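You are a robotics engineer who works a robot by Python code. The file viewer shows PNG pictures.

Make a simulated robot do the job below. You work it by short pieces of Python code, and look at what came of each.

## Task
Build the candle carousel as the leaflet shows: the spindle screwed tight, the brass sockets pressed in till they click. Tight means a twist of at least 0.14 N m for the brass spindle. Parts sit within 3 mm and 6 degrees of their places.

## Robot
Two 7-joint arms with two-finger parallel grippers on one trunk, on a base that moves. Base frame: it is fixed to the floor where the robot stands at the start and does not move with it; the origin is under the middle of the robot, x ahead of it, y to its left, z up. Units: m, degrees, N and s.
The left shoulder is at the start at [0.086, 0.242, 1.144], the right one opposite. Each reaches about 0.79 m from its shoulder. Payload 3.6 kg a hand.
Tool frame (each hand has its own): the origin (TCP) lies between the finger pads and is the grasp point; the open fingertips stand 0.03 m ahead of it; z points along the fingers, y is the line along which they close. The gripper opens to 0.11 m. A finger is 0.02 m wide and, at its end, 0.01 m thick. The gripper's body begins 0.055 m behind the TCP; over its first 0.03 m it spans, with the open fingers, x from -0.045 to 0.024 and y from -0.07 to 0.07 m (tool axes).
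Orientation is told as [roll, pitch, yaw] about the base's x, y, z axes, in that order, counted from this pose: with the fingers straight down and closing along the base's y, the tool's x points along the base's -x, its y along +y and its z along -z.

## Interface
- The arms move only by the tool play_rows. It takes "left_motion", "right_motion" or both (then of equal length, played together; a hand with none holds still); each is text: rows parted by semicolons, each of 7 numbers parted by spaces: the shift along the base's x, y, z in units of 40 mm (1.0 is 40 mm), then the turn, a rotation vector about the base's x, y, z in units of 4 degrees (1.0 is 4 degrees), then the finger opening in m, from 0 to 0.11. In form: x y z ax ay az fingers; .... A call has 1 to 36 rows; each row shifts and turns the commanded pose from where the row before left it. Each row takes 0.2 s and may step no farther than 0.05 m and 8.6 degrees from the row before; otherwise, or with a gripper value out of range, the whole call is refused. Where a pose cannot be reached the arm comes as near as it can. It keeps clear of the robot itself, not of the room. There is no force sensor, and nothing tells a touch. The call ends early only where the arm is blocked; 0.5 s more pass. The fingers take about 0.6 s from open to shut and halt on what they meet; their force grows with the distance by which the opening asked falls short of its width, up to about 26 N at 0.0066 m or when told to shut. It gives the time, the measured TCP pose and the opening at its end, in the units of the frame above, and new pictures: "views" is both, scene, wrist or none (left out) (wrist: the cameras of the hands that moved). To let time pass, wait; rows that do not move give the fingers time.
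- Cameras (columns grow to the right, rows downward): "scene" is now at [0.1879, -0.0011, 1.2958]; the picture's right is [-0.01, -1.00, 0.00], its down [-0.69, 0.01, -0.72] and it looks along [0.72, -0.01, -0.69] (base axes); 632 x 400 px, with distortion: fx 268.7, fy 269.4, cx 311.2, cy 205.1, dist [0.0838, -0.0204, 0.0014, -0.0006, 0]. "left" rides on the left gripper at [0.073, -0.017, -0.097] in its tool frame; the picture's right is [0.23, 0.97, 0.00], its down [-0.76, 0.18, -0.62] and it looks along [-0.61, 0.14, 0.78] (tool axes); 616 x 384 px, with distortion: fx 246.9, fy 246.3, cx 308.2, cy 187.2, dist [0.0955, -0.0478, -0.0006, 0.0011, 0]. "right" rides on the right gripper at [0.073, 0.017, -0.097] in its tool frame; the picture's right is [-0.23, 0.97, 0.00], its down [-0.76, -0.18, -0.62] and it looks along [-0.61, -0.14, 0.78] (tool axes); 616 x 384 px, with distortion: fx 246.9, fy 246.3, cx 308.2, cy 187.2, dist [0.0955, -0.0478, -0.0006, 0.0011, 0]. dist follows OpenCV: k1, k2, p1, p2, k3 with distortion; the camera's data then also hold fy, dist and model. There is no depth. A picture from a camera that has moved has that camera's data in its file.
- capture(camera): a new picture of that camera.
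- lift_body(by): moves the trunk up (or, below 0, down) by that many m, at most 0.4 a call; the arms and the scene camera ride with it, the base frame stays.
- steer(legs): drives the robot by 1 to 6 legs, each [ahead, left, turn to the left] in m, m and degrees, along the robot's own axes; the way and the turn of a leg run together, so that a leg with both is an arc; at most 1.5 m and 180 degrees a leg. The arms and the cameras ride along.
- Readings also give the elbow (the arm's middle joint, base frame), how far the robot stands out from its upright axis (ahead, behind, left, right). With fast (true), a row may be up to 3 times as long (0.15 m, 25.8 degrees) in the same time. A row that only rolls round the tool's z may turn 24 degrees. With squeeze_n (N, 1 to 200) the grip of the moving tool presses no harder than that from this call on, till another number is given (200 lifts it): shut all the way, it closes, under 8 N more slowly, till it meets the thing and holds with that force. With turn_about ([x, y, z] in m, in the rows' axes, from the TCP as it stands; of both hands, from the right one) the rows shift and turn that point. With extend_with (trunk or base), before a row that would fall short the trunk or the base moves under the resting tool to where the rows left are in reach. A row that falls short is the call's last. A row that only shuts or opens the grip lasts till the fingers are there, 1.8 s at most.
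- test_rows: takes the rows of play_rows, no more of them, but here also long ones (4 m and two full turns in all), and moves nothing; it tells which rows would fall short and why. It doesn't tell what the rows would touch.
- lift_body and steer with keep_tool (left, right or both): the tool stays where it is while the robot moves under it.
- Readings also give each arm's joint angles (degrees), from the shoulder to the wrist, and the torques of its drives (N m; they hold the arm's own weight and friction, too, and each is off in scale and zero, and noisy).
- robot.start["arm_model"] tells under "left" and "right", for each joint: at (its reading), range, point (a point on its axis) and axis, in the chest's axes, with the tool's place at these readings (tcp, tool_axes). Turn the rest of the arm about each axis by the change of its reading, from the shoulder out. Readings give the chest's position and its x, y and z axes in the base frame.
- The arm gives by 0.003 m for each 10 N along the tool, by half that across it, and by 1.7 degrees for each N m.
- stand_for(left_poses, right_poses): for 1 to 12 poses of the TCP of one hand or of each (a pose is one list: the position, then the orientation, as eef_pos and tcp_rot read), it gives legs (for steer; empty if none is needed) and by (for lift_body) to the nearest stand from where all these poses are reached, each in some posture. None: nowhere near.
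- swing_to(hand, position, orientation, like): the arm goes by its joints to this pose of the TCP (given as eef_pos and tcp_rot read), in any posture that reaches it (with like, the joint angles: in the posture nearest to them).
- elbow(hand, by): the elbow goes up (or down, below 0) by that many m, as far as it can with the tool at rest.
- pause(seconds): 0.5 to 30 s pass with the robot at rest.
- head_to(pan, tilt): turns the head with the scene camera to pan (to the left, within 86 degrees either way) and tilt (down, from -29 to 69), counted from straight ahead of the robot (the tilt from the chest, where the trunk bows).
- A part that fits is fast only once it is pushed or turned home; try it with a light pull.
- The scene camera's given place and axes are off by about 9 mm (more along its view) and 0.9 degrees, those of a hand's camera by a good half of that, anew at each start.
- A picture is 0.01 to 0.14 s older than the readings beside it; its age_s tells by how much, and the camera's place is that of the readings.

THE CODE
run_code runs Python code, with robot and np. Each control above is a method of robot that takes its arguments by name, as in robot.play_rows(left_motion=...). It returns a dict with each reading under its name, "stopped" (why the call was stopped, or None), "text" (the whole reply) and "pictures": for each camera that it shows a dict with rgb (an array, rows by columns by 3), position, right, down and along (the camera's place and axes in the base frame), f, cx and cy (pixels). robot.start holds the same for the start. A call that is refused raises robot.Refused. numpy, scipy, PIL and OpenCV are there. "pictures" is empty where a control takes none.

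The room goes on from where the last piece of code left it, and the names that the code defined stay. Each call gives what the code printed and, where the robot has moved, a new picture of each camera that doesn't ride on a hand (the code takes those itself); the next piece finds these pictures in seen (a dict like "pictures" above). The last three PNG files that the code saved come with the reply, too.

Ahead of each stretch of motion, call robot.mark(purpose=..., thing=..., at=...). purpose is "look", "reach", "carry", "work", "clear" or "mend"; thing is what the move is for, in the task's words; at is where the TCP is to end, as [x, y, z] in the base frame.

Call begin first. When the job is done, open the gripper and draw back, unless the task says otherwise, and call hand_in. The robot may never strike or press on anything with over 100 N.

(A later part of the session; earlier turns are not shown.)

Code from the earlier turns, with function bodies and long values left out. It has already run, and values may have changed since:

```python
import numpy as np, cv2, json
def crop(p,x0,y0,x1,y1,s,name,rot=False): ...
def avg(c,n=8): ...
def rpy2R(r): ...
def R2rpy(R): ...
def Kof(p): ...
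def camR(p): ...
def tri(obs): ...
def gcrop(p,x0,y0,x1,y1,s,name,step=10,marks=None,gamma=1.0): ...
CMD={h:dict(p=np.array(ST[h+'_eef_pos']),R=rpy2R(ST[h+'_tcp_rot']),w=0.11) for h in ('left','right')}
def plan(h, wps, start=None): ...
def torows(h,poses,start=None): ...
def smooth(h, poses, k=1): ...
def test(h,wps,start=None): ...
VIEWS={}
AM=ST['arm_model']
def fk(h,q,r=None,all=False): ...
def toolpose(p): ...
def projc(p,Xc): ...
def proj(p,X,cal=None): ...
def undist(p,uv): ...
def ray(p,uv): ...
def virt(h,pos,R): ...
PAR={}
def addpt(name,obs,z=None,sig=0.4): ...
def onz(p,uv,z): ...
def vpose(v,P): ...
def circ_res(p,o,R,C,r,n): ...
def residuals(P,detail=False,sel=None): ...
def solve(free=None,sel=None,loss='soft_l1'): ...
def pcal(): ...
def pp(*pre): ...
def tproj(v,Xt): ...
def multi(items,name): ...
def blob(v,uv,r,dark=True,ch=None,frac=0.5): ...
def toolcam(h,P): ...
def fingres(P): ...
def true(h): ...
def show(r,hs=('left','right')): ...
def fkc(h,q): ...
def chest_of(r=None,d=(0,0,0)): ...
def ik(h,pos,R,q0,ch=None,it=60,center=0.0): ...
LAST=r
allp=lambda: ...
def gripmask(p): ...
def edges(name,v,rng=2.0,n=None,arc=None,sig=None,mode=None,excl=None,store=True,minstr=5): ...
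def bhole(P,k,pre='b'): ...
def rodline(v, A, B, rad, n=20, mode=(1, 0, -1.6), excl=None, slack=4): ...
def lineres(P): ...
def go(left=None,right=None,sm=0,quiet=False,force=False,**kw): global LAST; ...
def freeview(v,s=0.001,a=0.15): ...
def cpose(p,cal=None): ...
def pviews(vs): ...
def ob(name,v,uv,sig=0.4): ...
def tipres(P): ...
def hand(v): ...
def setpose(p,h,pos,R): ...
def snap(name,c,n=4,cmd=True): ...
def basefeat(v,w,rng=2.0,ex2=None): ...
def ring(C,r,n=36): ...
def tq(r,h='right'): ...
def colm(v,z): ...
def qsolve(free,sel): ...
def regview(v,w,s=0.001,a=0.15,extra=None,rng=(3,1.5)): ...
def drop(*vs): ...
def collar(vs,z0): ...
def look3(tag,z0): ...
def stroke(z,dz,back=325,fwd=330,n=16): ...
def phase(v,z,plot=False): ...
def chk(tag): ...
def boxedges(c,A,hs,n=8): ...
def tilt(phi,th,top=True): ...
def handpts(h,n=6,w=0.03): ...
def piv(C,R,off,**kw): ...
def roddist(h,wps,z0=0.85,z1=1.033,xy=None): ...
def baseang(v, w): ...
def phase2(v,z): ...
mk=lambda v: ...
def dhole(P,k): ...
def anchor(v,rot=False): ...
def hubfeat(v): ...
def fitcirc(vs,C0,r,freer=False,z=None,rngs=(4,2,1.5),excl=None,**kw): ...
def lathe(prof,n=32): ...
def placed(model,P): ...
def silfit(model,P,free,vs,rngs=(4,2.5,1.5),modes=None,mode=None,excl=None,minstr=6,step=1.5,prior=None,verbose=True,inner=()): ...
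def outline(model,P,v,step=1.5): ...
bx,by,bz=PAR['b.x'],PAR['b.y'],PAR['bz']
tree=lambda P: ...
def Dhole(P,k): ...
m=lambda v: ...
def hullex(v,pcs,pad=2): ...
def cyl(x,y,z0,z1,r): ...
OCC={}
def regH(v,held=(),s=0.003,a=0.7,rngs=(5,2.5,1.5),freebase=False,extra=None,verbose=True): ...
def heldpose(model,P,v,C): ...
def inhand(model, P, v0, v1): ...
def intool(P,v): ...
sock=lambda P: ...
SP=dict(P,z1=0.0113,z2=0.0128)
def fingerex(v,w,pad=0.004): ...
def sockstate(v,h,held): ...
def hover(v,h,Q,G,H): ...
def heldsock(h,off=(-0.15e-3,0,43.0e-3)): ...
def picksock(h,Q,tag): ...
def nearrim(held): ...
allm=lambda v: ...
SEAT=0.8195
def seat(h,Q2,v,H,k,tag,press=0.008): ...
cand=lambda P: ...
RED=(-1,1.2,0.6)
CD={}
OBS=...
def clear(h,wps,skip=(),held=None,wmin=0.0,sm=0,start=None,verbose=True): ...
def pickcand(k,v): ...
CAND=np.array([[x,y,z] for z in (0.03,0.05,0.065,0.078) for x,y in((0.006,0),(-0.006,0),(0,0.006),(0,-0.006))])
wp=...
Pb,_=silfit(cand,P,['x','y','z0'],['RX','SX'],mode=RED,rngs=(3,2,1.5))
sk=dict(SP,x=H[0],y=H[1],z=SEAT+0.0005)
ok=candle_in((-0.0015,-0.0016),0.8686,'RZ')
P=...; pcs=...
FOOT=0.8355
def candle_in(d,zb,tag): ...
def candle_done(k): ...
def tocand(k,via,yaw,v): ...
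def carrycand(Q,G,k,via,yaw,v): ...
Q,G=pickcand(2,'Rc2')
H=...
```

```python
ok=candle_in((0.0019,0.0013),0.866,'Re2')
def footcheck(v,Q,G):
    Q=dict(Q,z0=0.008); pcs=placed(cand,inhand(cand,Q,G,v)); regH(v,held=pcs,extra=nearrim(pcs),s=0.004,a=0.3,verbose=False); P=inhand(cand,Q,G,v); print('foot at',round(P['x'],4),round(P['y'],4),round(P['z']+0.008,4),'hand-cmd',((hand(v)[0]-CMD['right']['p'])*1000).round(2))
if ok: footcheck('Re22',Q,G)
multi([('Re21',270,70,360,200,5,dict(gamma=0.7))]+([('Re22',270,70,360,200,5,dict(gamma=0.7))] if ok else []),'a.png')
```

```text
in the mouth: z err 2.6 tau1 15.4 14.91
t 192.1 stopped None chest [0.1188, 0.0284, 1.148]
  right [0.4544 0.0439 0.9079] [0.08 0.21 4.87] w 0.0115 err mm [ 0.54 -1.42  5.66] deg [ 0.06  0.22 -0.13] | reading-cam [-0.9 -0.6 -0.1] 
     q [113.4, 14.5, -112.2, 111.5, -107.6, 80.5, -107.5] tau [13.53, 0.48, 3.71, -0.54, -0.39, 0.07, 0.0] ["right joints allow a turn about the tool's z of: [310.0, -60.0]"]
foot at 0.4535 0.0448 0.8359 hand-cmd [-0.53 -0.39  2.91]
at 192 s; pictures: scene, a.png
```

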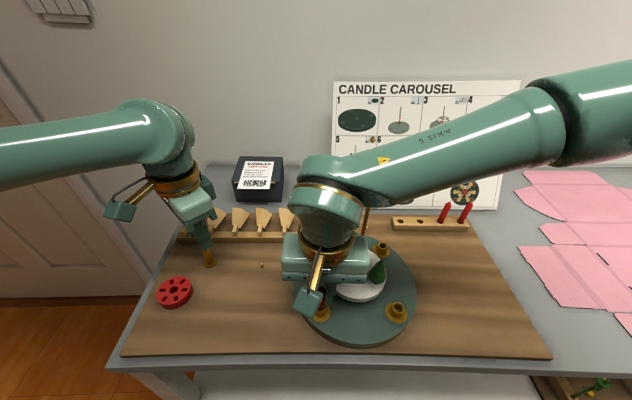

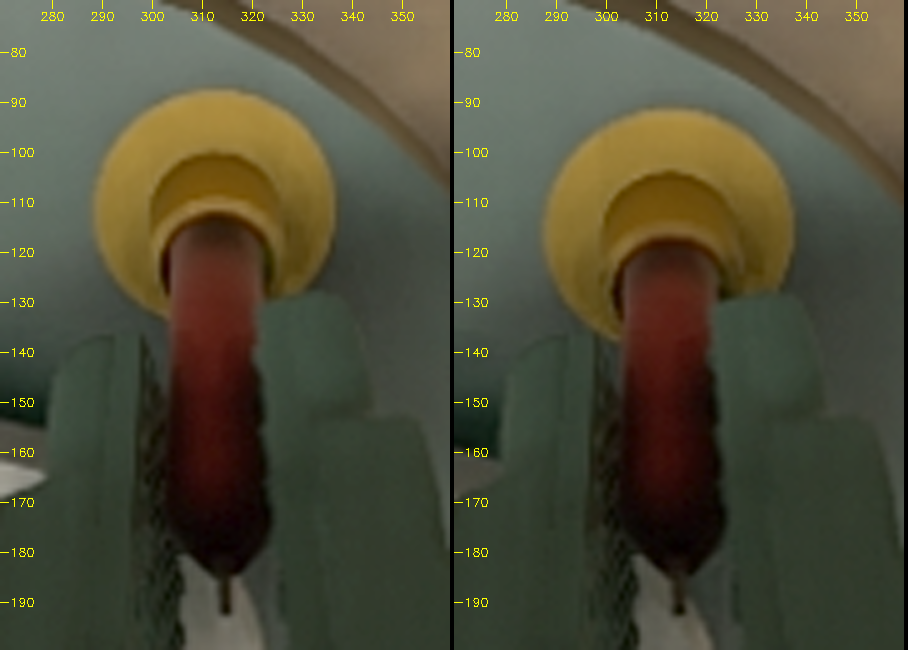

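```python
candle_done(1)
tocand(3,[dict(p=[0.445,-0.04,0.957],n=3),dict(p=[0.50,-0.13,0.957],R=[0,0,0])],-35,'Rc3')
Q,G=pickcand(3,'Rc3')
P2,H=carrycand(Q,G,2,[dict(p=[0.67,-0.20,0.942],R=[0,0,-28],n=2),dict(p=[0.485,-0.10,0.943],R=[0,0,18])],20,'Rd3')
```

```text
clearance [('C1', 9, 0), ('cand4', 16, 15), ('tree2b', 26, 4), ('rod', 26, 0)] of 16
{'x': 0.703, 'y': -0.2086} {'Rc3': (42, -0.09, 0.18)}
width 0.0114
clearance [('cand4', 19, 0), ('tree2b', 30, 12), ('tree2a', 32, 13), ('disc', 33, 13)] of 14
16 rows: every row is in reach
t 203.9 stopped None chest [0.12, 0.0288, 1.1466]
  right [ 0.4704 -0.0851  0.9379] [-0.04  0.32 19.77] w 0.0113 err mm [ 0.98 -0.89  1.91] deg [-0.14  0.28 -0.23] | reading-cam [-0.7  0.1 -0. ] 
     q [123.3, 38.3, -118.6, 125.4, -106.2, 81.5, -134.9] tau [13.95, -1.38, 5.96, -0.45, -0.19, -0.17, -0.01] ["right joints allow a turn about the tool's z of: [340.0, -40.0]"]
Rd3 {'base': (36, -0.24, 0.22), 'D': (7, -0.19, 0.17), 'F0': (11, 0.14, 0.42), 'F1': (65, -0.03, 0.48), 'F2': (65, 0.11, 0.12), 'Dn': (18, 0.04, 0.21), 'basen': (30, -0.11, 0.13)} D.a 7.73
Rd3 [-1.   0.1 -0.6] [-0.19 -0.21 -0.35]
  sd [0.38 0.34 0.28]
anchor right [-0.58 -0.69 -0.35] [-0.19 -0.21 -0.35]
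{'x': 0.4688, 'y': -0.085} {'Rd3': (26, 0.15, 0.51)}
expected 0.4691 -0.0852 foot z 0.8664 to go [0.61 0.74]
at 204 s; pictures: scene, a.png
```

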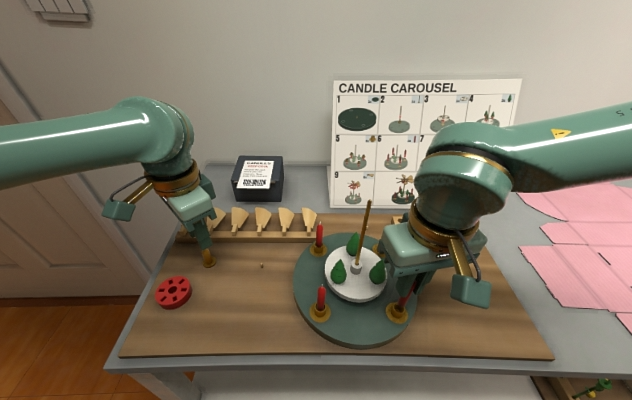

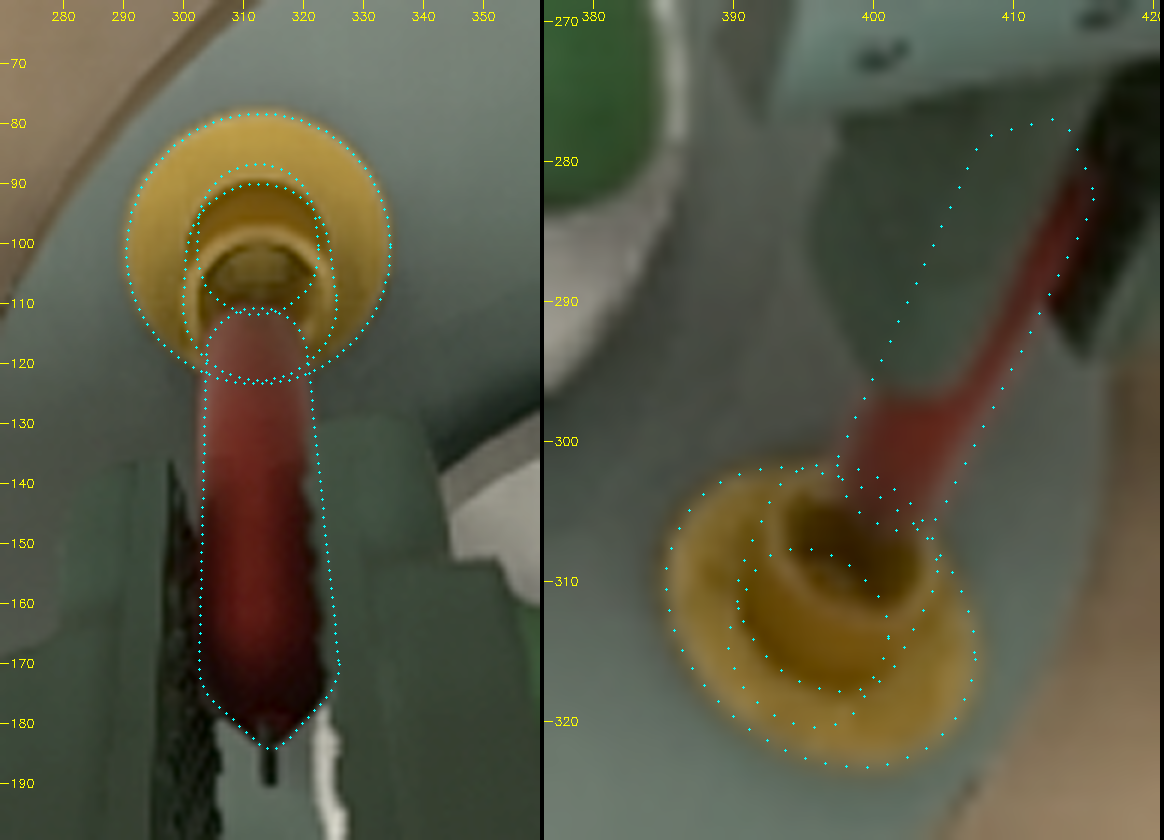

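```python
ok=candle_in((0.0005,0.0009),0.8664,'Re3'); assert ok
footcheck('Re32',Q,G); zf=inhand(cand,dict(Q,z0=0.008),G,'Re32')['z']+0.008; assert abs(zf-FOOT)<0.0015
multi([('Re31',270,70,360,200,4,dict(gamma=0.7)),('Re32',270,70,360,200,4,dict(gamma=0.7))],'b.png')
candle_done(2)
tocand(4,[dict(p=[0.50,-0.125,0.957],R=[0,0,12],n=2)],-35,'Rc4')
Q,G=pickcand(4,'Rc4')
P2,H=carrycand(Q,G,3,[dict(p=[0.69,-0.23,0.942],R=[0,0,-28],n=1),dict(p=[0.608,-0.085,0.943],R=[0,0,10])],12,'Rd4')
```

```text
in the mouth: z err 2.6 tau1 13.95 14.55
t 206.2 stopped None chest [0.1195, 0.0279, 1.1462]
  right [ 0.4686 -0.084   0.9075] [-0.18  0.05 20.12] w 0.0114 err mm [-0.69  0.06  5.24] deg [-0.19 -0.02  0.12] | reading-cam [ 2.4  1.9 -0.1] 
     q [119.4, 37.3, -120.5, 124.7, -110.3, 78.4, -132.5] tau [12.35, -1.65, 4.3, -0.61, -0.35, -0.38, 0.06] ["right joints allow a turn about the tool's z of: [340.0, -40.0]"]
foot at 0.47 -0.0842 0.8361 hand-cmd [-0.03  0.07  3.16]
clearance [('C2', 9, 0), ('tree2b', 31, 0), ('tree2a', 42, 0), ('rod', 43, 0)] of 11
{'x': 0.7079, 'y': -0.2538} {'Rc4': (44, -0.12, 0.22)}
width 0.0113
clearance [('disc', 33, 11), ('rod', 34, 11), ('tree0b', 40, 11), ('base', 41, 11)] of 12
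14 rows: every row is in reach
t 216.1 stopped None chest [0.1203, 0.0282, 1.1449]
  right [ 0.6009 -0.0685  0.9383] [ 0.15  0.12 11.81] w 0.0113 err mm [2.21 0.26 2.3 ] deg [ 0.12  0.15 -0.19] | reading-cam [-0.1  0.5 -1. ] 
     q [119.1, 29.0, -118.7, 93.4, -97.9, 83.2, -151.3] tau [17.22, -0.18, 6.45, -1.01, -0.03, -0.1, 0.04] ["right joints allow a turn about the tool's z of: [330.0, -20.0]"]
Rd4 {'base': (56, -0.38, 0.23), 'D': (37, -0.12, 0.15), 'F0': (65, -0.19, 0.41), 'F3': (65, 0.0, 0.28)} D.a 7.73
Rd4 [1.7 0.7 0.5] [-0.09  0.12 -0.47]
  sd [0.36 0.3  0.2 ]
anchor right [ 1.46 -0.02  0.36] [-0.09  0.12 -0.47]
{'x': 0.5995, 'y': -0.0688} {'Rd4': (29, 0.48, 0.71)}
expected 0.6 -0.0689 foot z 0.8671 to go [-0.88  0.04]
at 216 s; pictures: scene, b.png, a.png
```

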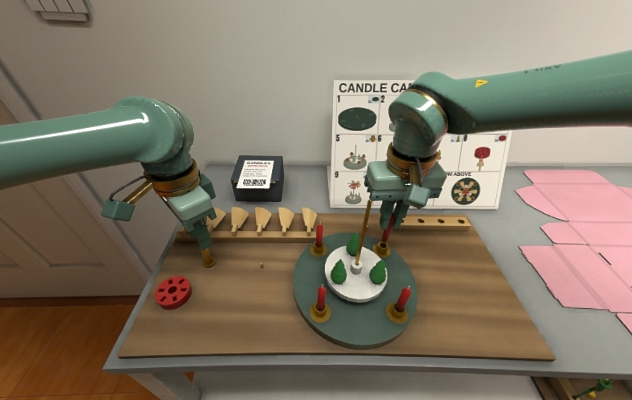

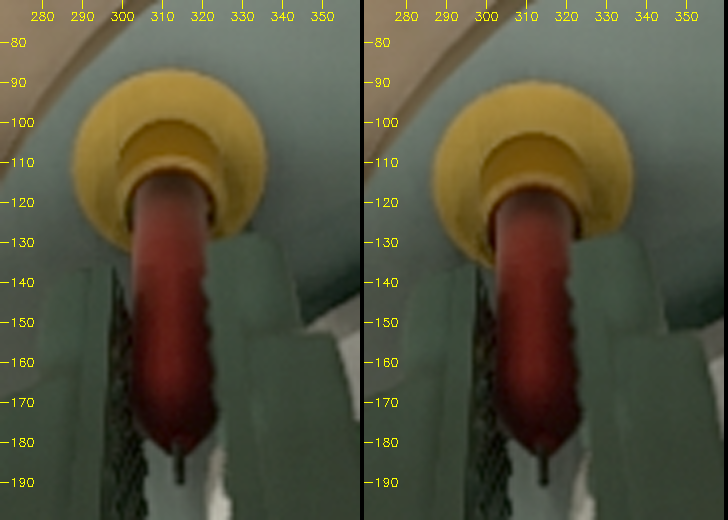

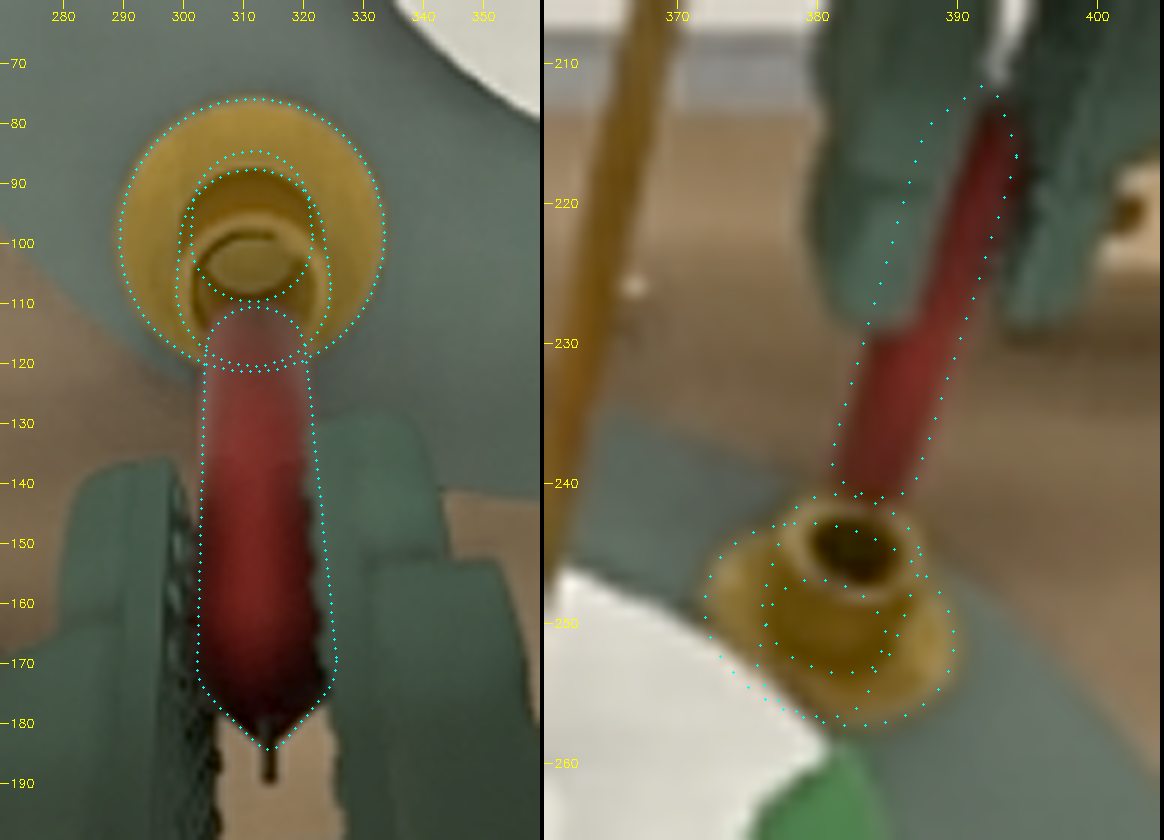

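```python
ok=candle_in((-0.0010,0.0001),0.8671,'Re4'); assert ok
footcheck('Re42',Q,G); zf=inhand(cand,dict(Q,z0=0.008),G,'Re42')['z']+0.008; assert abs(zf-FOOT)<0.0015
multi([('Re41',270,70,360,200,4,dict(gamma=0.7)),('Re42',270,70,360,200,4,dict(gamma=0.7))],'b.png')
for phi,th in ((285,70),(290,75),(300,70)):
    R=tilt(phi,th); u=np.array([np.cos(np.radians(phi)),np.sin(np.radians(phi))]); tipxy=np.array([bx,by])+0.15*u
    pos=np.array([*tipxy,1.02])-0.03*R[:,2]; v=virt('right',pos,R); v['cam']='right'
    q,e=ik('right',pos,R,LAST['right_joint angles']); print(phi,th,pos,q.round(),e,v['position'],proj(v,[[bx,by,1.03],[bx,by,1.08],[bx,by,0.95]]).round().tolist())
```

```text
in the mouth: z err 1.8 tau1 17.22 18.02
t 218.5 stopped None chest [0.1192, 0.029, 1.1463]
  right [ 0.5999 -0.0674  0.9088] [ 0.01  0.1  11.86] w 0.0113 err mm [0.74 1.31 6.5 ] deg [-0.01  0.11 -0.14] | reading-cam [-0.7 -1.1 -1. ] 
     q [115.7, 28.4, -119.5, 93.0, -99.8, 80.1, -149.2] tau [12.53, -1.06, 4.07, -0.73, -0.16, -0.51, 0.06] ["right joints allow a turn about the tool's z of: [350.0, -20.0]"]
foot at 0.5984 -0.0686 0.8377 hand-cmd [-0.77  0.26  4.75]
Traceback (most recent call last):
  File "code103", line 3, in <module>
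    footcheck('Re42',Q,G); zf=inhand(cand,dict(Q,z0=0.008),G,'Re42')['z']+0.008; assert abs(zf-FOOT)<0.0015
                                                                                        ^^^^^^^^^^^^^^^^^^^
AssertionError
at 219 s; pictures: scene
```

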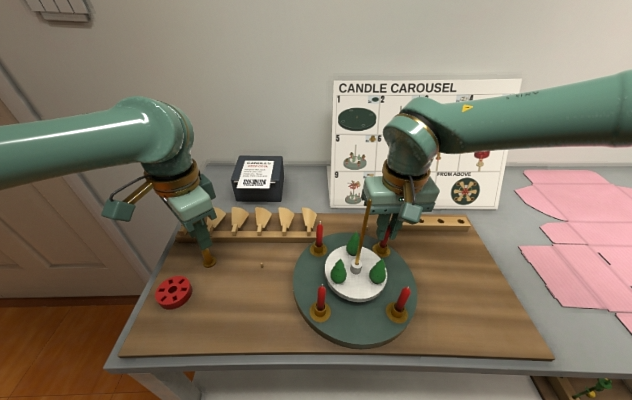

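```python
import inspect
print([k for k in VIEWS.keys()][-30:])
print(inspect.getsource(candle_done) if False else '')
multi([('Re32',270,70,360,200,5,dict()),('Re42',270,70,360,200,5,dict())],'a.png')
print(CMD)
```

```text
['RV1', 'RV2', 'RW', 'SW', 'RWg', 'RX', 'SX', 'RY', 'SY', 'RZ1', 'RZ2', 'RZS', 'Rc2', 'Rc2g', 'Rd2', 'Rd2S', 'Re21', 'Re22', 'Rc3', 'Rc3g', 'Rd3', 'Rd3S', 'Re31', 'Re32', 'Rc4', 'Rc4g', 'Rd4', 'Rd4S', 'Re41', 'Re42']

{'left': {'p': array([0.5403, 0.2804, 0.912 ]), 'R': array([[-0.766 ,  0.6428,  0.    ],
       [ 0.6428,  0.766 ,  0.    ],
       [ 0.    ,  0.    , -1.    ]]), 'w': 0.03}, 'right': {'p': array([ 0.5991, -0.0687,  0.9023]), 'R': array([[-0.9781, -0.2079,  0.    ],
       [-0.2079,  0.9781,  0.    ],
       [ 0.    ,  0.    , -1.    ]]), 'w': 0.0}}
at 219 s; pictures: a.png
```

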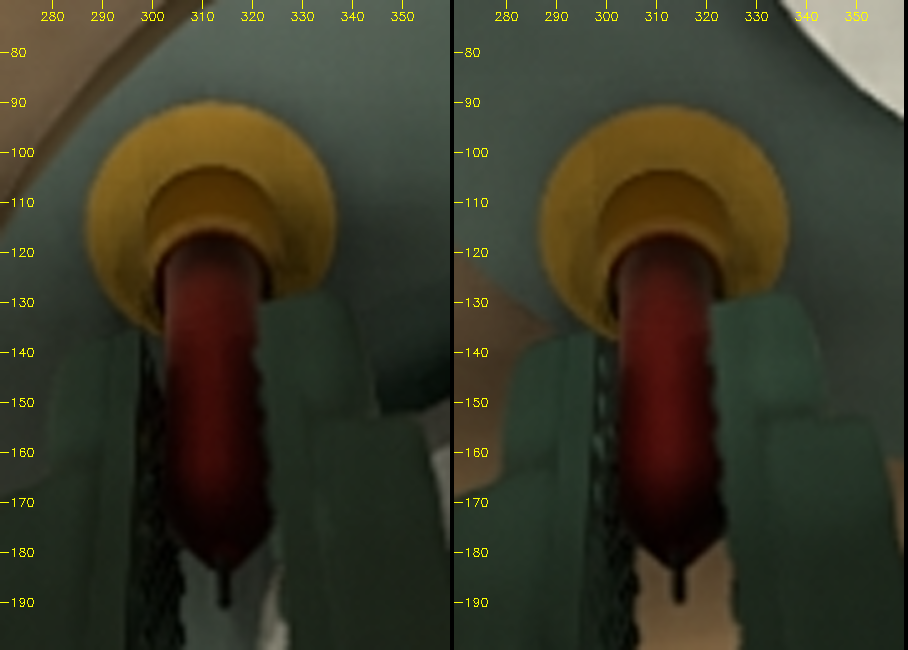

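```python
print({k:(np.array(v).shape if not isinstance(v,dict) else v) for k,v in OBS.items()})
print(LAST.keys() if isinstance(LAST,dict) else type(LAST))
```

```text
{'rod': (5,), 'disc': (5,), 'base': (5,), 'cap': (5,), 'hub': (5,), 'tree0a': (5,), 'tree0b': (5,), 'tree1a': (5,), 'tree1b': (5,), 'tree2a': (5,), 'tree2b': (5,), 'sock0': (5,), 'sock1': (5,), 'sock2': (5,), 'sock3': (5,), 'C0': (5,), 'C1': (5,), 'C2': (5,)}
dict_keys(['stopped', 'text', 't', 'left_eef_pos', 'left_tcp_rot', 'left_width', 'left_joint angles', 'left_joint torques', 'left_elbow', 'right_eef_pos', 'right_tcp_rot', 'right_width', 'right_joint angles', 'right_joint torques', 'right_elbow', "right joints allow a turn about the tool's z of", 'trunk travel left (down, up)', 'robot x, y, heading', 'stands out', 'chest position', 'chest axes', 'head pan, tilt', 'pictures'])
at 219 s; pictures: none, as the robot has not moved
```

```python
snap('Sa','scene',4)
gcrop('Sa',0,0,632,400,2,'a.png',step=50)
print(LAST['head pan, tilt'],LAST['chest position'],LAST['left_joint angles'],LAST['right_joint angles'],LAST['left_elbow'],LAST['right_elbow'])
print(VIEWS['Sa']['position'])
```

```text
Traceback (most recent call last):
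  File "code107", line 3, in <module>
    gcrop('Sa',0,0,632,400,2,'a.png',step=50)
    ~~~~~^^^^^^^^^^^^^^^^^^^^^^^^^^^^^^^^^^^^
  File "code3", line 28, in gcrop
    x0=max(0,int(x0));y0=max(0,int(y0));x1=min(rgb.shape[1],int(x1));y1=min(rgb.shape[0],int(y1))
                                               ^^^^^^^^^
AttributeError: 'str' object has no attribute 'shape'
at 219 s; pictures: none, as the robot has not moved
```

```python
gcrop(VIEWS['Sa'],0,0,632,400,2,'a.png',step=50)
print(LAST['head pan, tilt'],LAST['chest position'],LAST['left_joint angles'],LAST['right_joint angles'],LAST['left_elbow'],LAST['right_elbow'])
print(VIEWS['Sa']['position'])
```

```text
[-0.8, 43.8] [0.1192, 0.029, 1.1463] [95.2, 41.8, -89.3, 99.8, 119.3, -106.2, 44.7] [115.7, 28.4, -119.5, 93.0, -99.8, 80.1, -149.2] [0.3384, 0.4853, 1.118] [0.4625, -0.2987, 1.2003]
[0.24   0.042  1.2937]
at 219 s; pictures: a.png
```

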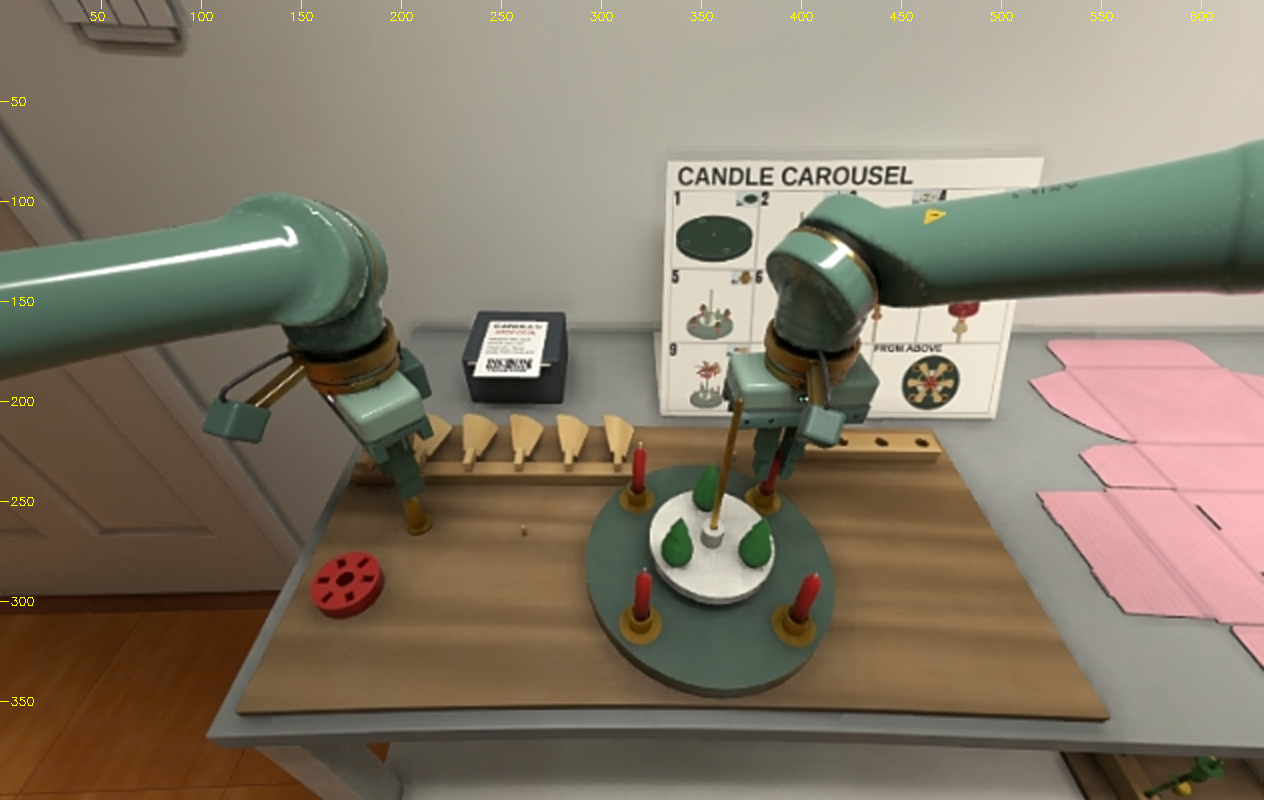

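```python
H=bhole(PAR,3); OBS['C3']=(H[0],H[1],0.85,0.915,0.006)
p0=CMD['right']['p']
for phi,th in ((262,80),(270,75),(255,80)):
    Rp=tilt(phi,th); Pk=piv([bx,by,1.04],Rp,0.185)
    w=[dict(dp=[0,0,0.002],w=0.026,n=1),dict(n=1),dict(p=[p0[0],p0[1],0.958],n=2),dict(p=[0.598,-0.125,1.0],R=rpy2R([0,10,-5]),w=0.05),dict(p=Pk['p'],R=Rp,w=0.11)]
    print(phi,th,Pk['p'].round(3)); test('right',w); clear('right',w,skip=('C3','sock3'),sm=0)
    print(ik('right',Pk['p'],Rp,np.array(LAST['right_joint angles'])))
    vv=virt('right',Pk['p'],Rp); print(proj(vv,np.array([[bx,by,1.03],[bx,by,1.08],[bx,by,1.12],[bx+0.1,by,1.06],[bx,by,0.9]])).round())
```

```text
262 80 [ 0.501 -0.192  1.072]
22 rows: every row is in reach
clearance [('disc', 19, 0), ('tree0a', 27, 0), ('tree0b', 33, 0), ('rod', 35, 0)] of 22
(array([ 101.4755,   91.7035,  -98.1082,  119.5044,  -25.8542,   54.5947, -103.8743]), np.float64(3.386642621373973e-05))
[[312.  83.]
 [301.  31.]
 [289. -25.]
 [405.  20.]
 [331. 166.]]
270 75 [ 0.526 -0.191  1.088]
21 rows: every row is in reach
clearance [('disc', 19, 0), ('tree0a', 27, 0), ('tree0b', 33, 0), ('rod', 35, 0)] of 21
(array([ 108.7609,   83.1704,  -99.8076,  109.1723,  -34.7708,   67.984 , -101.5133]), np.float64(0.00011284570792139256))
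[[312.  83.]
 [301.  33.]
 [289. -23.]
 [411.  25.]
 [330. 161.]]
255 80 [ 0.479 -0.188  1.072]
23 rows: every row is in reach
clearance [('disc', 19, 0), ('tree0a', 27, 0), ('tree0b', 33, 0), ('rod', 35, 0)] of 23
(array([100.6693,  98.3848, -97.959 , 129.2273, -24.582 ,  42.8246, -98.1014]), np.float64(7.541720201072726e-05))
[[312.  83.]
 [301.  31.]
 [289. -25.]
 [399.  17.]
 [331. 166.]]
at 219 s; pictures: scene
```

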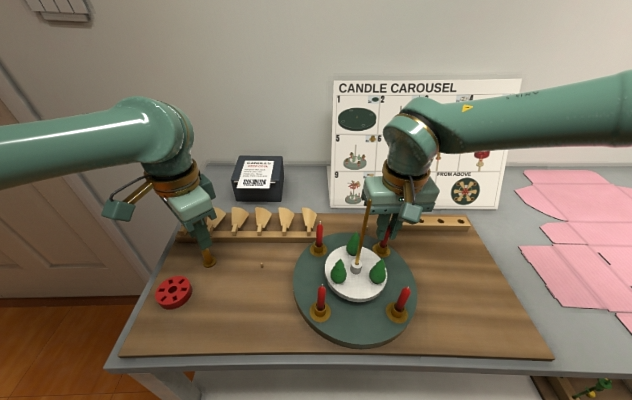

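```python
print(AM['right']['range'])
c,Cc=chest_of()
for phi,th in ((268,88),):
    Rp=tilt(phi,th); Pk=piv([bx,by,1.075],Rp,0.185)
    wR=[dict(dp=[0,0,0.002],w=0.026,n=1),dict(n=1),dict(p=[p0[0],p0[1],0.958],n=2),dict(p=[0.598,-0.125,1.0],R=rpy2R([0,10,-5]),w=0.05),dict(p=Pk['p'],R=Rp,w=0.11)]
    print(phi,th,Pk['p'].round(3)); test('right',wR); clear('right',wR,skip=('C3','sock3'),sm=0); print(roddist('right',wR))
    q=np.array(LAST['right_joint angles'])
    for ps in plan('right',wR)[::3]+plan('right',wR)[-1:]:
        q,e=ik('right',ps['p'],ps['R'],q); J=fkc('right',q)[2]
        print(q.round(),(c+Cc@J[3][0]).round(2),(c+Cc@J[5][0]).round(2))
    vv=virt('right',Pk['p'],Rp); print(proj(vv,np.array([[bx,by,1.03],[bx,by,1.08],[bx,by,1.12],[bx+0.1,by,1.06],[bx,by,0.9]])).round())
```

```text
[[-66.0, 170.0], [-23.0, 147.0], [-147.0, 147.0], [2.0, 144.0], [-164.0, 164.0], [-164.0, 164.0], [-172.0, 172.0]]
268 88 [ 0.52  -0.197  1.081]
22 rows: every row is in reach
clearance [('disc', 19, 0), ('tree0a', 27, 0), ('tree0b', 33, 0), ('rod', 35, 0)] of 22
[38, 38, 38, 38, 50, 66, 87, 95, 94, 94, 95, 97, 100, 104, 110, 117, 126, 134, 143, 152, 161, 169]
[ 115.   28. -120.   93. -100.   80. -149.] [ 0.46 -0.3   1.2 ] [ 0.6  -0.07  1.09]
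[ 121.   29. -118.   93.  -97.   85. -153.] [ 0.45 -0.3   1.23] [ 0.6  -0.07  1.15]
[ 126.   34. -121.   88.  -90.   98. -155.] [ 0.44 -0.33  1.25] [ 0.63 -0.13  1.19]
[ 123.   43. -116.   86.  -78.  101. -151.] [ 0.42 -0.37  1.22] [ 0.64 -0.19  1.19]
[ 119.   53. -112.   87.  -66.   99. -144.] [ 0.4  -0.42  1.2 ] [ 0.64 -0.26  1.17]
[ 114.   64. -107.   92.  -52.   92. -134.] [ 0.36 -0.45  1.17] [ 0.61 -0.32  1.15]
[ 109.   74. -105.  100.  -36.   81. -125.] [ 0.31 -0.49  1.15] [ 0.57 -0.36  1.12]
[ 105.   86. -104.  110.  -17.   67. -119.] [ 0.26 -0.51  1.14] [ 0.51 -0.39  1.09]
[ 105.   86. -104.  110.  -17.   67. -119.] [ 0.26 -0.51  1.14] [ 0.51 -0.39  1.09]
[[319. 114.]
 [309.  69.]
 [300.  23.]
 [407.  63.]
 [336. 193.]]
at 219 s; pictures: scene
```

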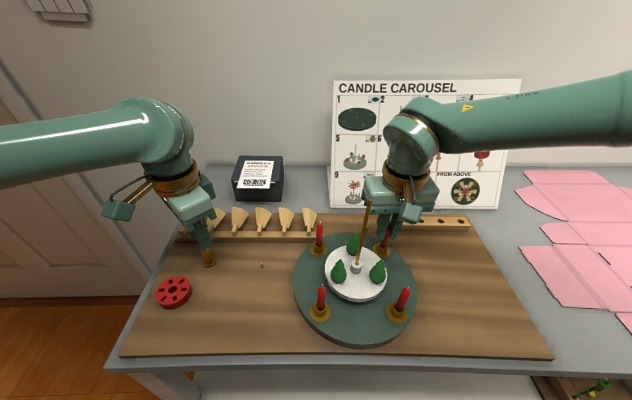

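```python
OCC['c3']=cyl(H[0],H[1],0.85,0.91,0.006)
robot.mark(purpose='clear',thing='candle',at=Pk['p'].round(4).tolist())
r=go(right=wR)
snap('Sb','scene',4); snap('Rp1','right',4)
gcrop(VIEWS['Sb'],150,60,540,360,3,'a.png',step=20)
gcrop(VIEWS['Rp1'],0,0,616,384,2,'b.png',step=50)
```

```text
t 223.4 stopped None chest [0.1191, 0.0289, 1.1484]
  right [ 0.5205 -0.1967  1.0816] [ -3.86  87.98 -96.07] w 0.1101 err mm [ 0.66 -0.1   0.12] deg [-0.01  0.14 -0.21] | reading-cam [0.2 0.3 1.1] 
     q [103.1, 85.8, -103.0, 110.2, -17.3, 66.3, -118.6] tau [9.48, -0.84, 7.09, 0.4, 0.56, 0.48, -0.03] ["right joints allow a turn about the tool's z of: [290.0, -50.0]"]
at 223 s; pictures: scene, a.png, b.png
```

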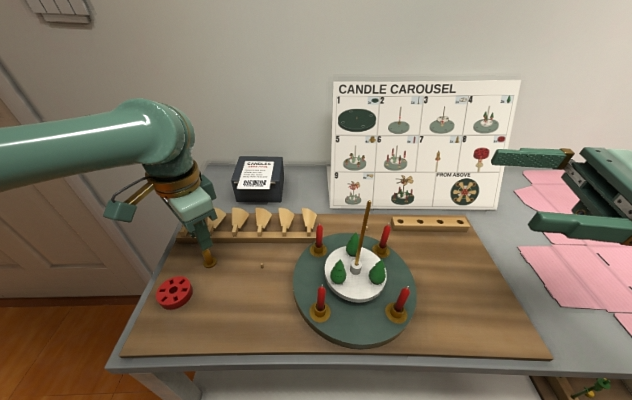

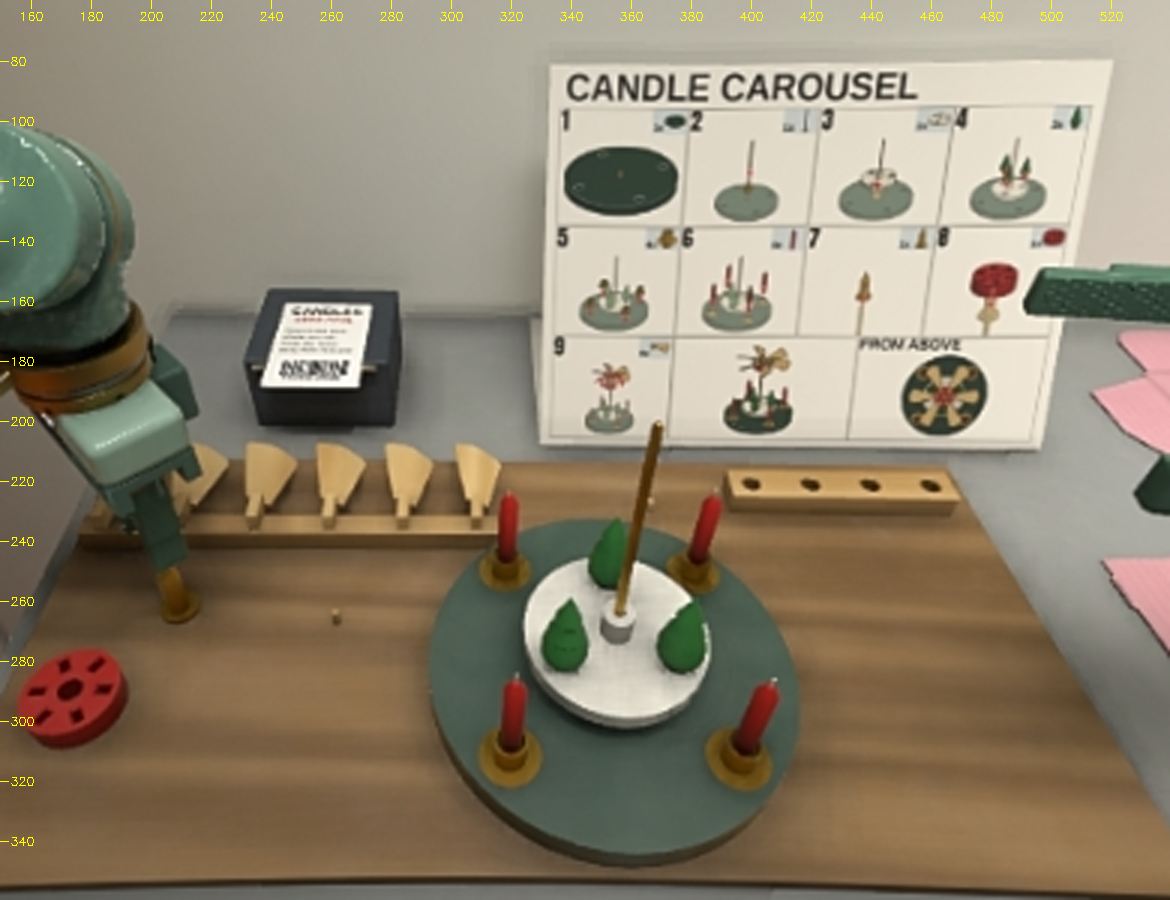

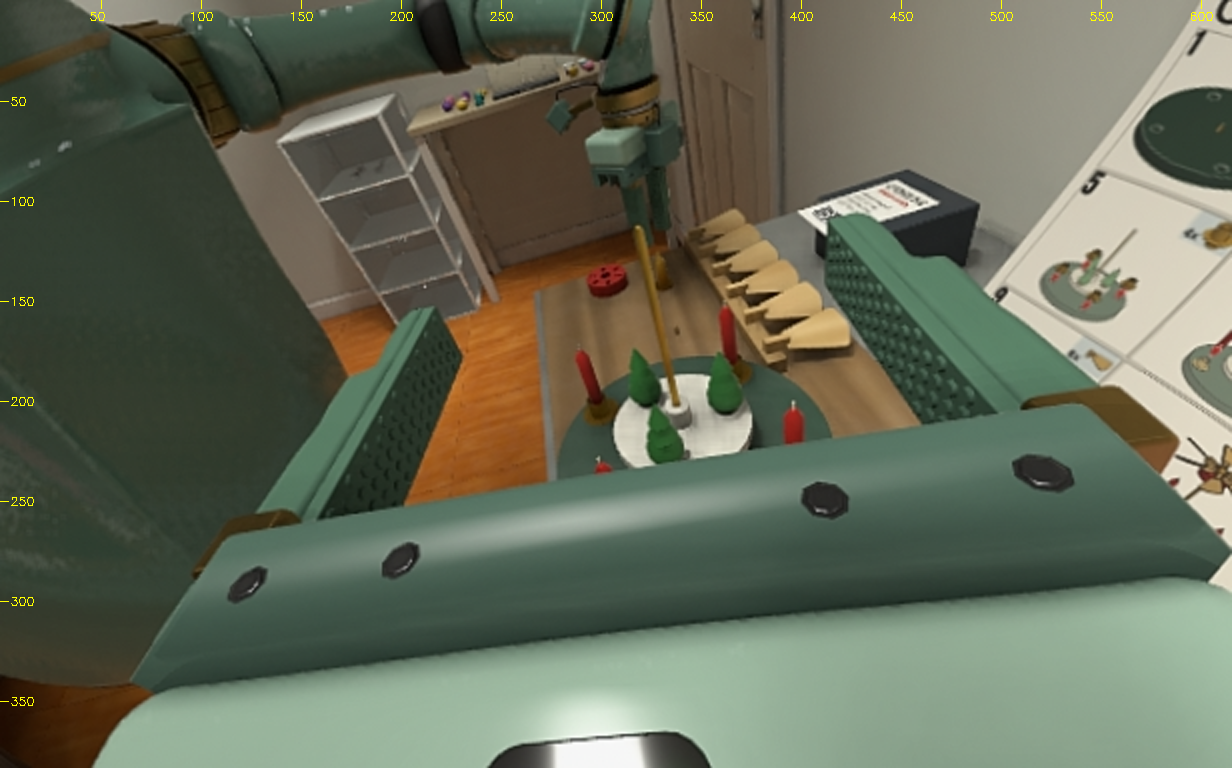

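```python
regview('Sb',0,extra=hubfeat); pviews(['Sb']); drop('Sb')
snap('LO2','left',4)
tips=np.array([[*bhole(PAR,k)[:2],0.914] for k in range(4)])
mk=np.r_[tips,[[bx,by,1.0295]],ring([bx,by,0.8585],PAR['d.R']),ring([bx,by,bz],PAR['b.R'],72)]
multi([('Sb',290,190,420,350,5,dict(marks=proj(VIEWS['Sb'],mk))),('Rp1',270,100,430,245,5,dict(marks=proj(VIEWS['Rp1'],mk)))],'a.png')
gcrop(VIEWS['LO2'],0,0,616,384,2,'b.png',step=50)
```

```text
Sb [-0.7  0.2 -0.5] [ 0.04 -0.01 -0.09]
at 223 s; pictures: a.png, b.png
```

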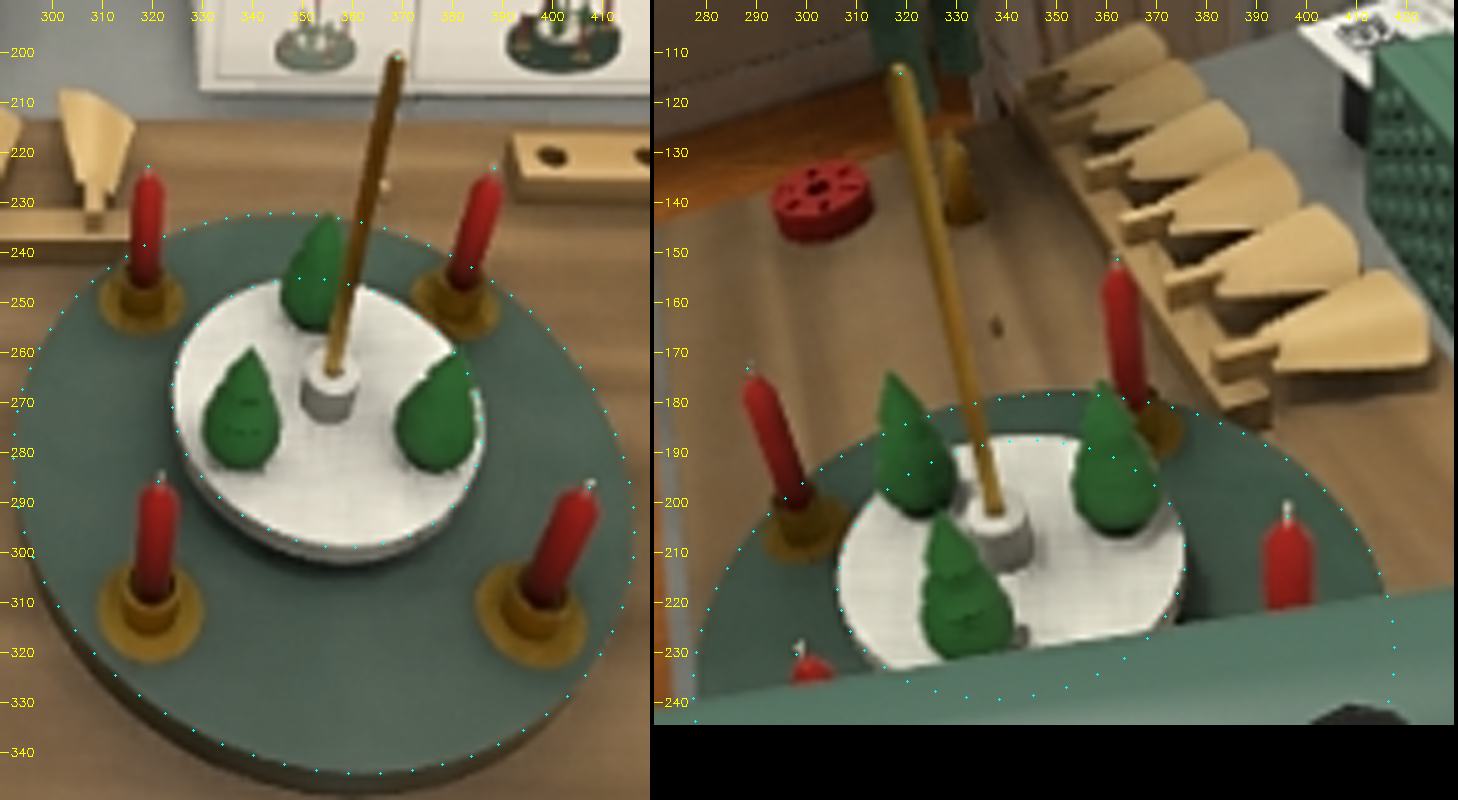

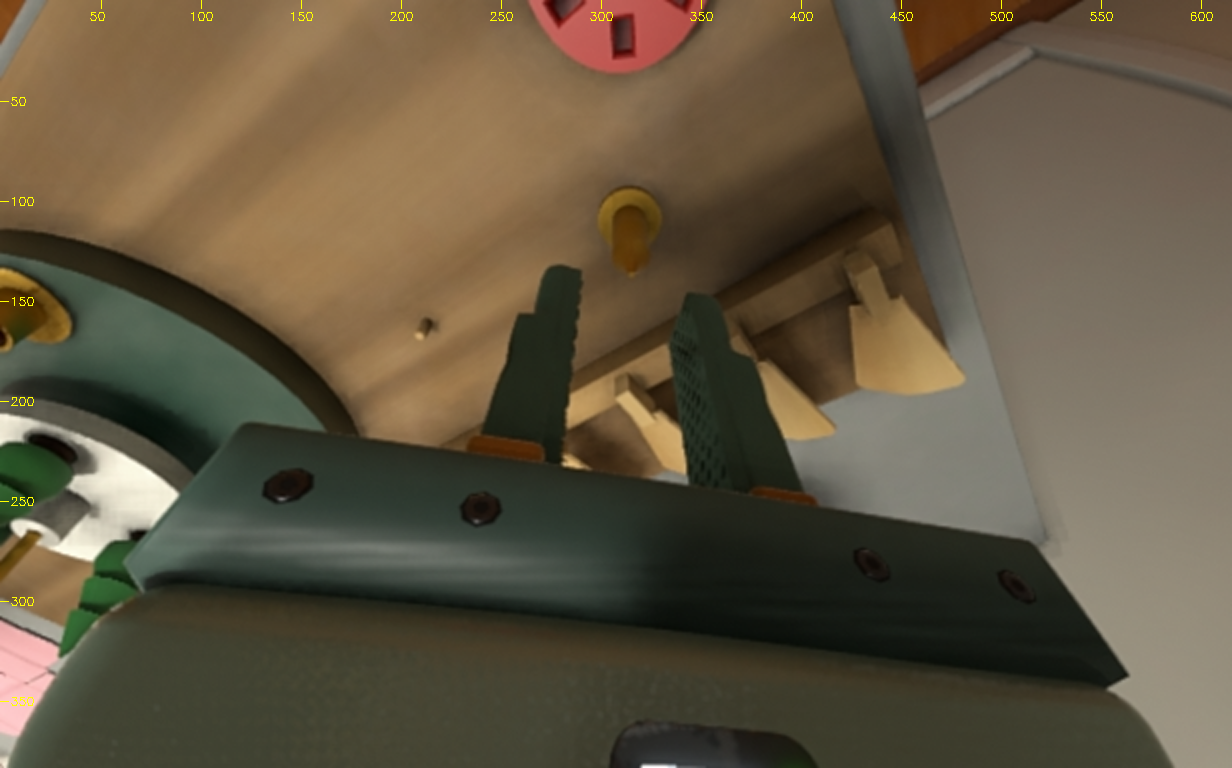

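```python
def capm(P): return lathe([[(P['rf'],0),(P['rf'],P['hf'])],[(P['rs'],P['hf']),(P['rs'],P['hs'])],[(P['rs'],P['hs']),(P['rt'],P['ht'])]])
PC=dict(x=0.5403,y=0.2804,z=0.8105,rf=0.0135,hf=0.0025,rs=0.007,hs=0.0375,rt=0.001,ht=0.0515)
multi([('LO2',290,85,340,145,10,dict(marks=outline(capm,PC,'LO2'),gamma=0.7)),('Sb',195,240,225,275,14,dict(marks=outline(capm,PC,'Sb'),gamma=0.7)),('Rp1',318,115,345,150,14,dict(marks=outline(capm,PC,'Rp1'),gamma=0.7))],'a.png')
multi([('LO2',0,190,100,340,6,dict(gamma=0.7)),('Sb',455,130,515,180,12,dict())],'b.png')
```

```text
at 223 s; pictures: a.png, b.png
```

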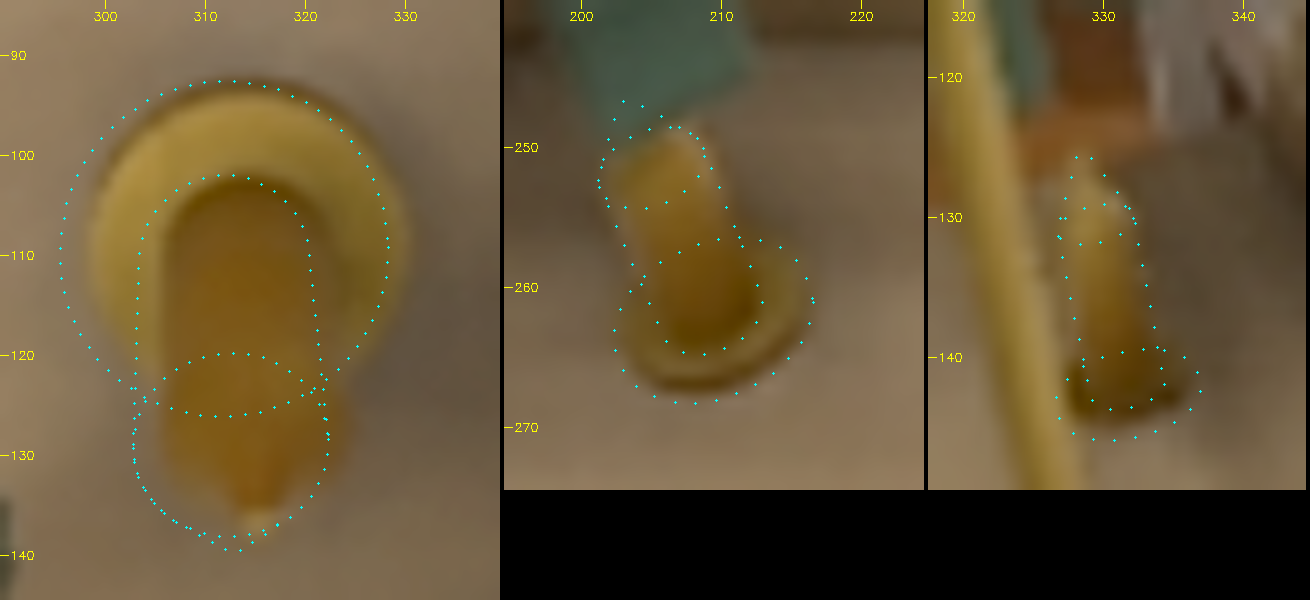

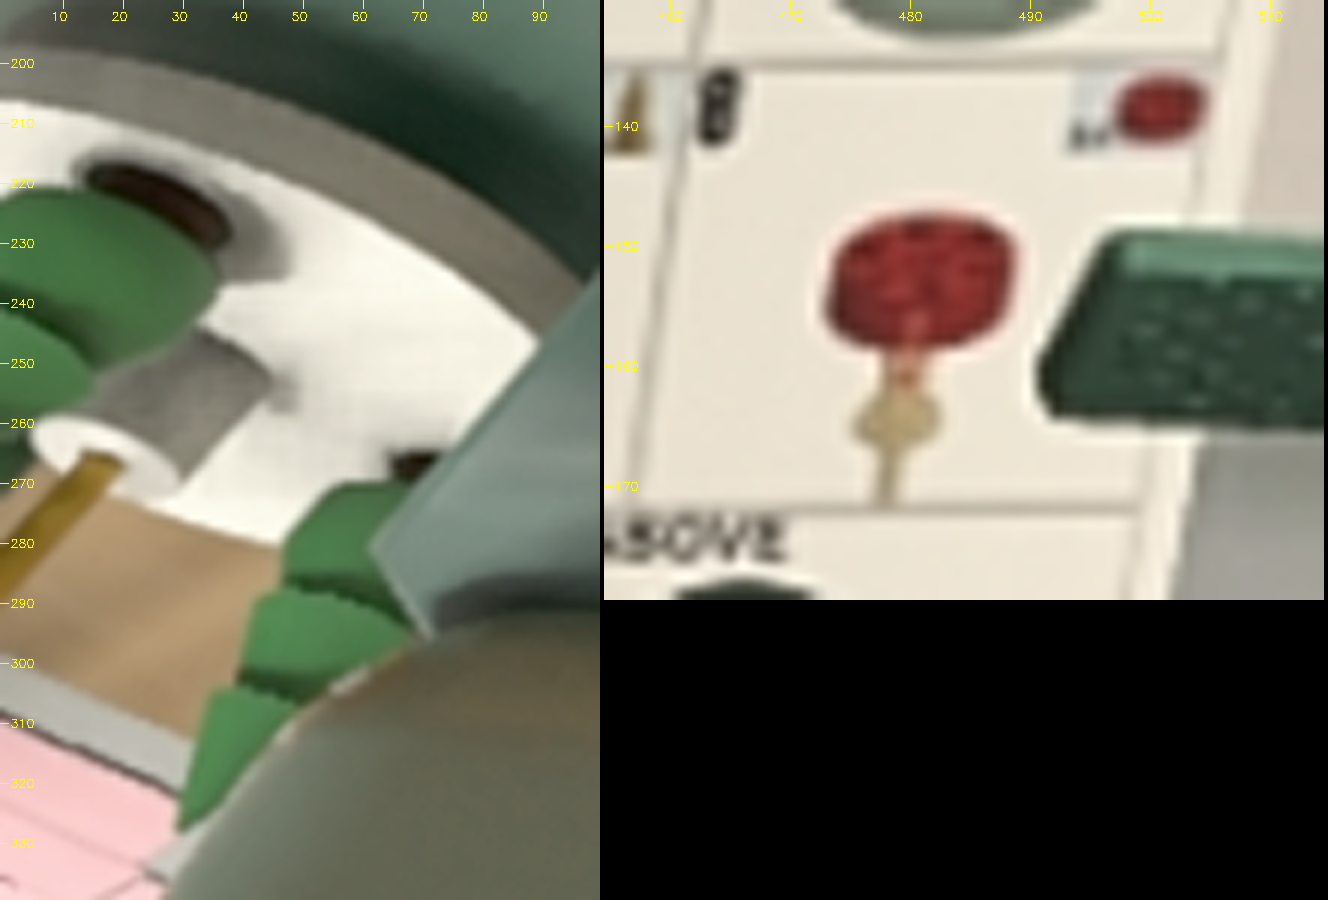

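```python
M=regH('LO2',extra=lambda v,g:edges('hub',v,rng=g,arc=(95,180),mode=(-.5,1,0)))
print(hand('LO2')[0], CMD['left']['p'])
Mr=regH('Rp1',s=0.002,a=0.4,extra=lambda v,g:edges('hub',v,rng=min(g,2),arc=(95,180),mode=(-.5,1,0)))
for v in ['Lp','Lu','Lx','LH','LM','L0','L2']:
    print(v,proj(VIEWS[v],np.array([[0.5403,0.2804,0.83]])).round(),VIEWS[v]['position'].round(3))
PC,Mc=silfit(capm,PC,['x','y','rf','rs'],['LO2'],mode=(-0.3,-0.5,1.0),minstr=3)
multi([('LO2',290,85,340,145,10,dict(marks=np.r_[outline(capm,PC,'LO2')],gamma=0.7)),('LO2',290,85,340,145,10,dict(marks=Mc['LO2'],gamma=0.7)),('Rp1',318,115,345,150,14,dict(marks=outline(capm,PC,'Rp1'),gamma=0.7))],'a.png')
```

```text
LO2 {} D.a 7.73
LO2 [0. 0. 0.] [0. 0. 0.]
  sd [3. 3. 3.]
[0.5403 0.2804 0.912 ] [0.5403 0.2804 0.912 ]
Rp1 {'base': (60, 0.01, 0.21), 'D': (20, 0.04, 0.11), 'hub': (15, -0.06, 0.31)} D.a 7.73
Rp1 [-0.9 -5.8 -1.1] [ 0.33  0.19 -0.34]
  sd [0.96 0.67 0.7 ]
Lp [[432. 149.]] [0.432 0.128 0.962]
Lu [[395. 114.]] [0.441 0.202 0.949]
Lx [[216.  53.]] [0.44  0.314 0.949]
LH [[   34. -1039.]] [0.586 0.137 0.979]
LM [[   24. -1120.]] [0.585 0.135 0.977]
L0 [[314. 177.]] [0.272 0.209 1.215]
L2 [[275. 157.]] [0.298 0.26  1.216]
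{'x': 0.5408, 'y': 0.2823, 'rf': 0.013, 'rs': 0.0064} {'LO2': (61, 0.01, 0.22)}
at 223 s; pictures: a.png
```

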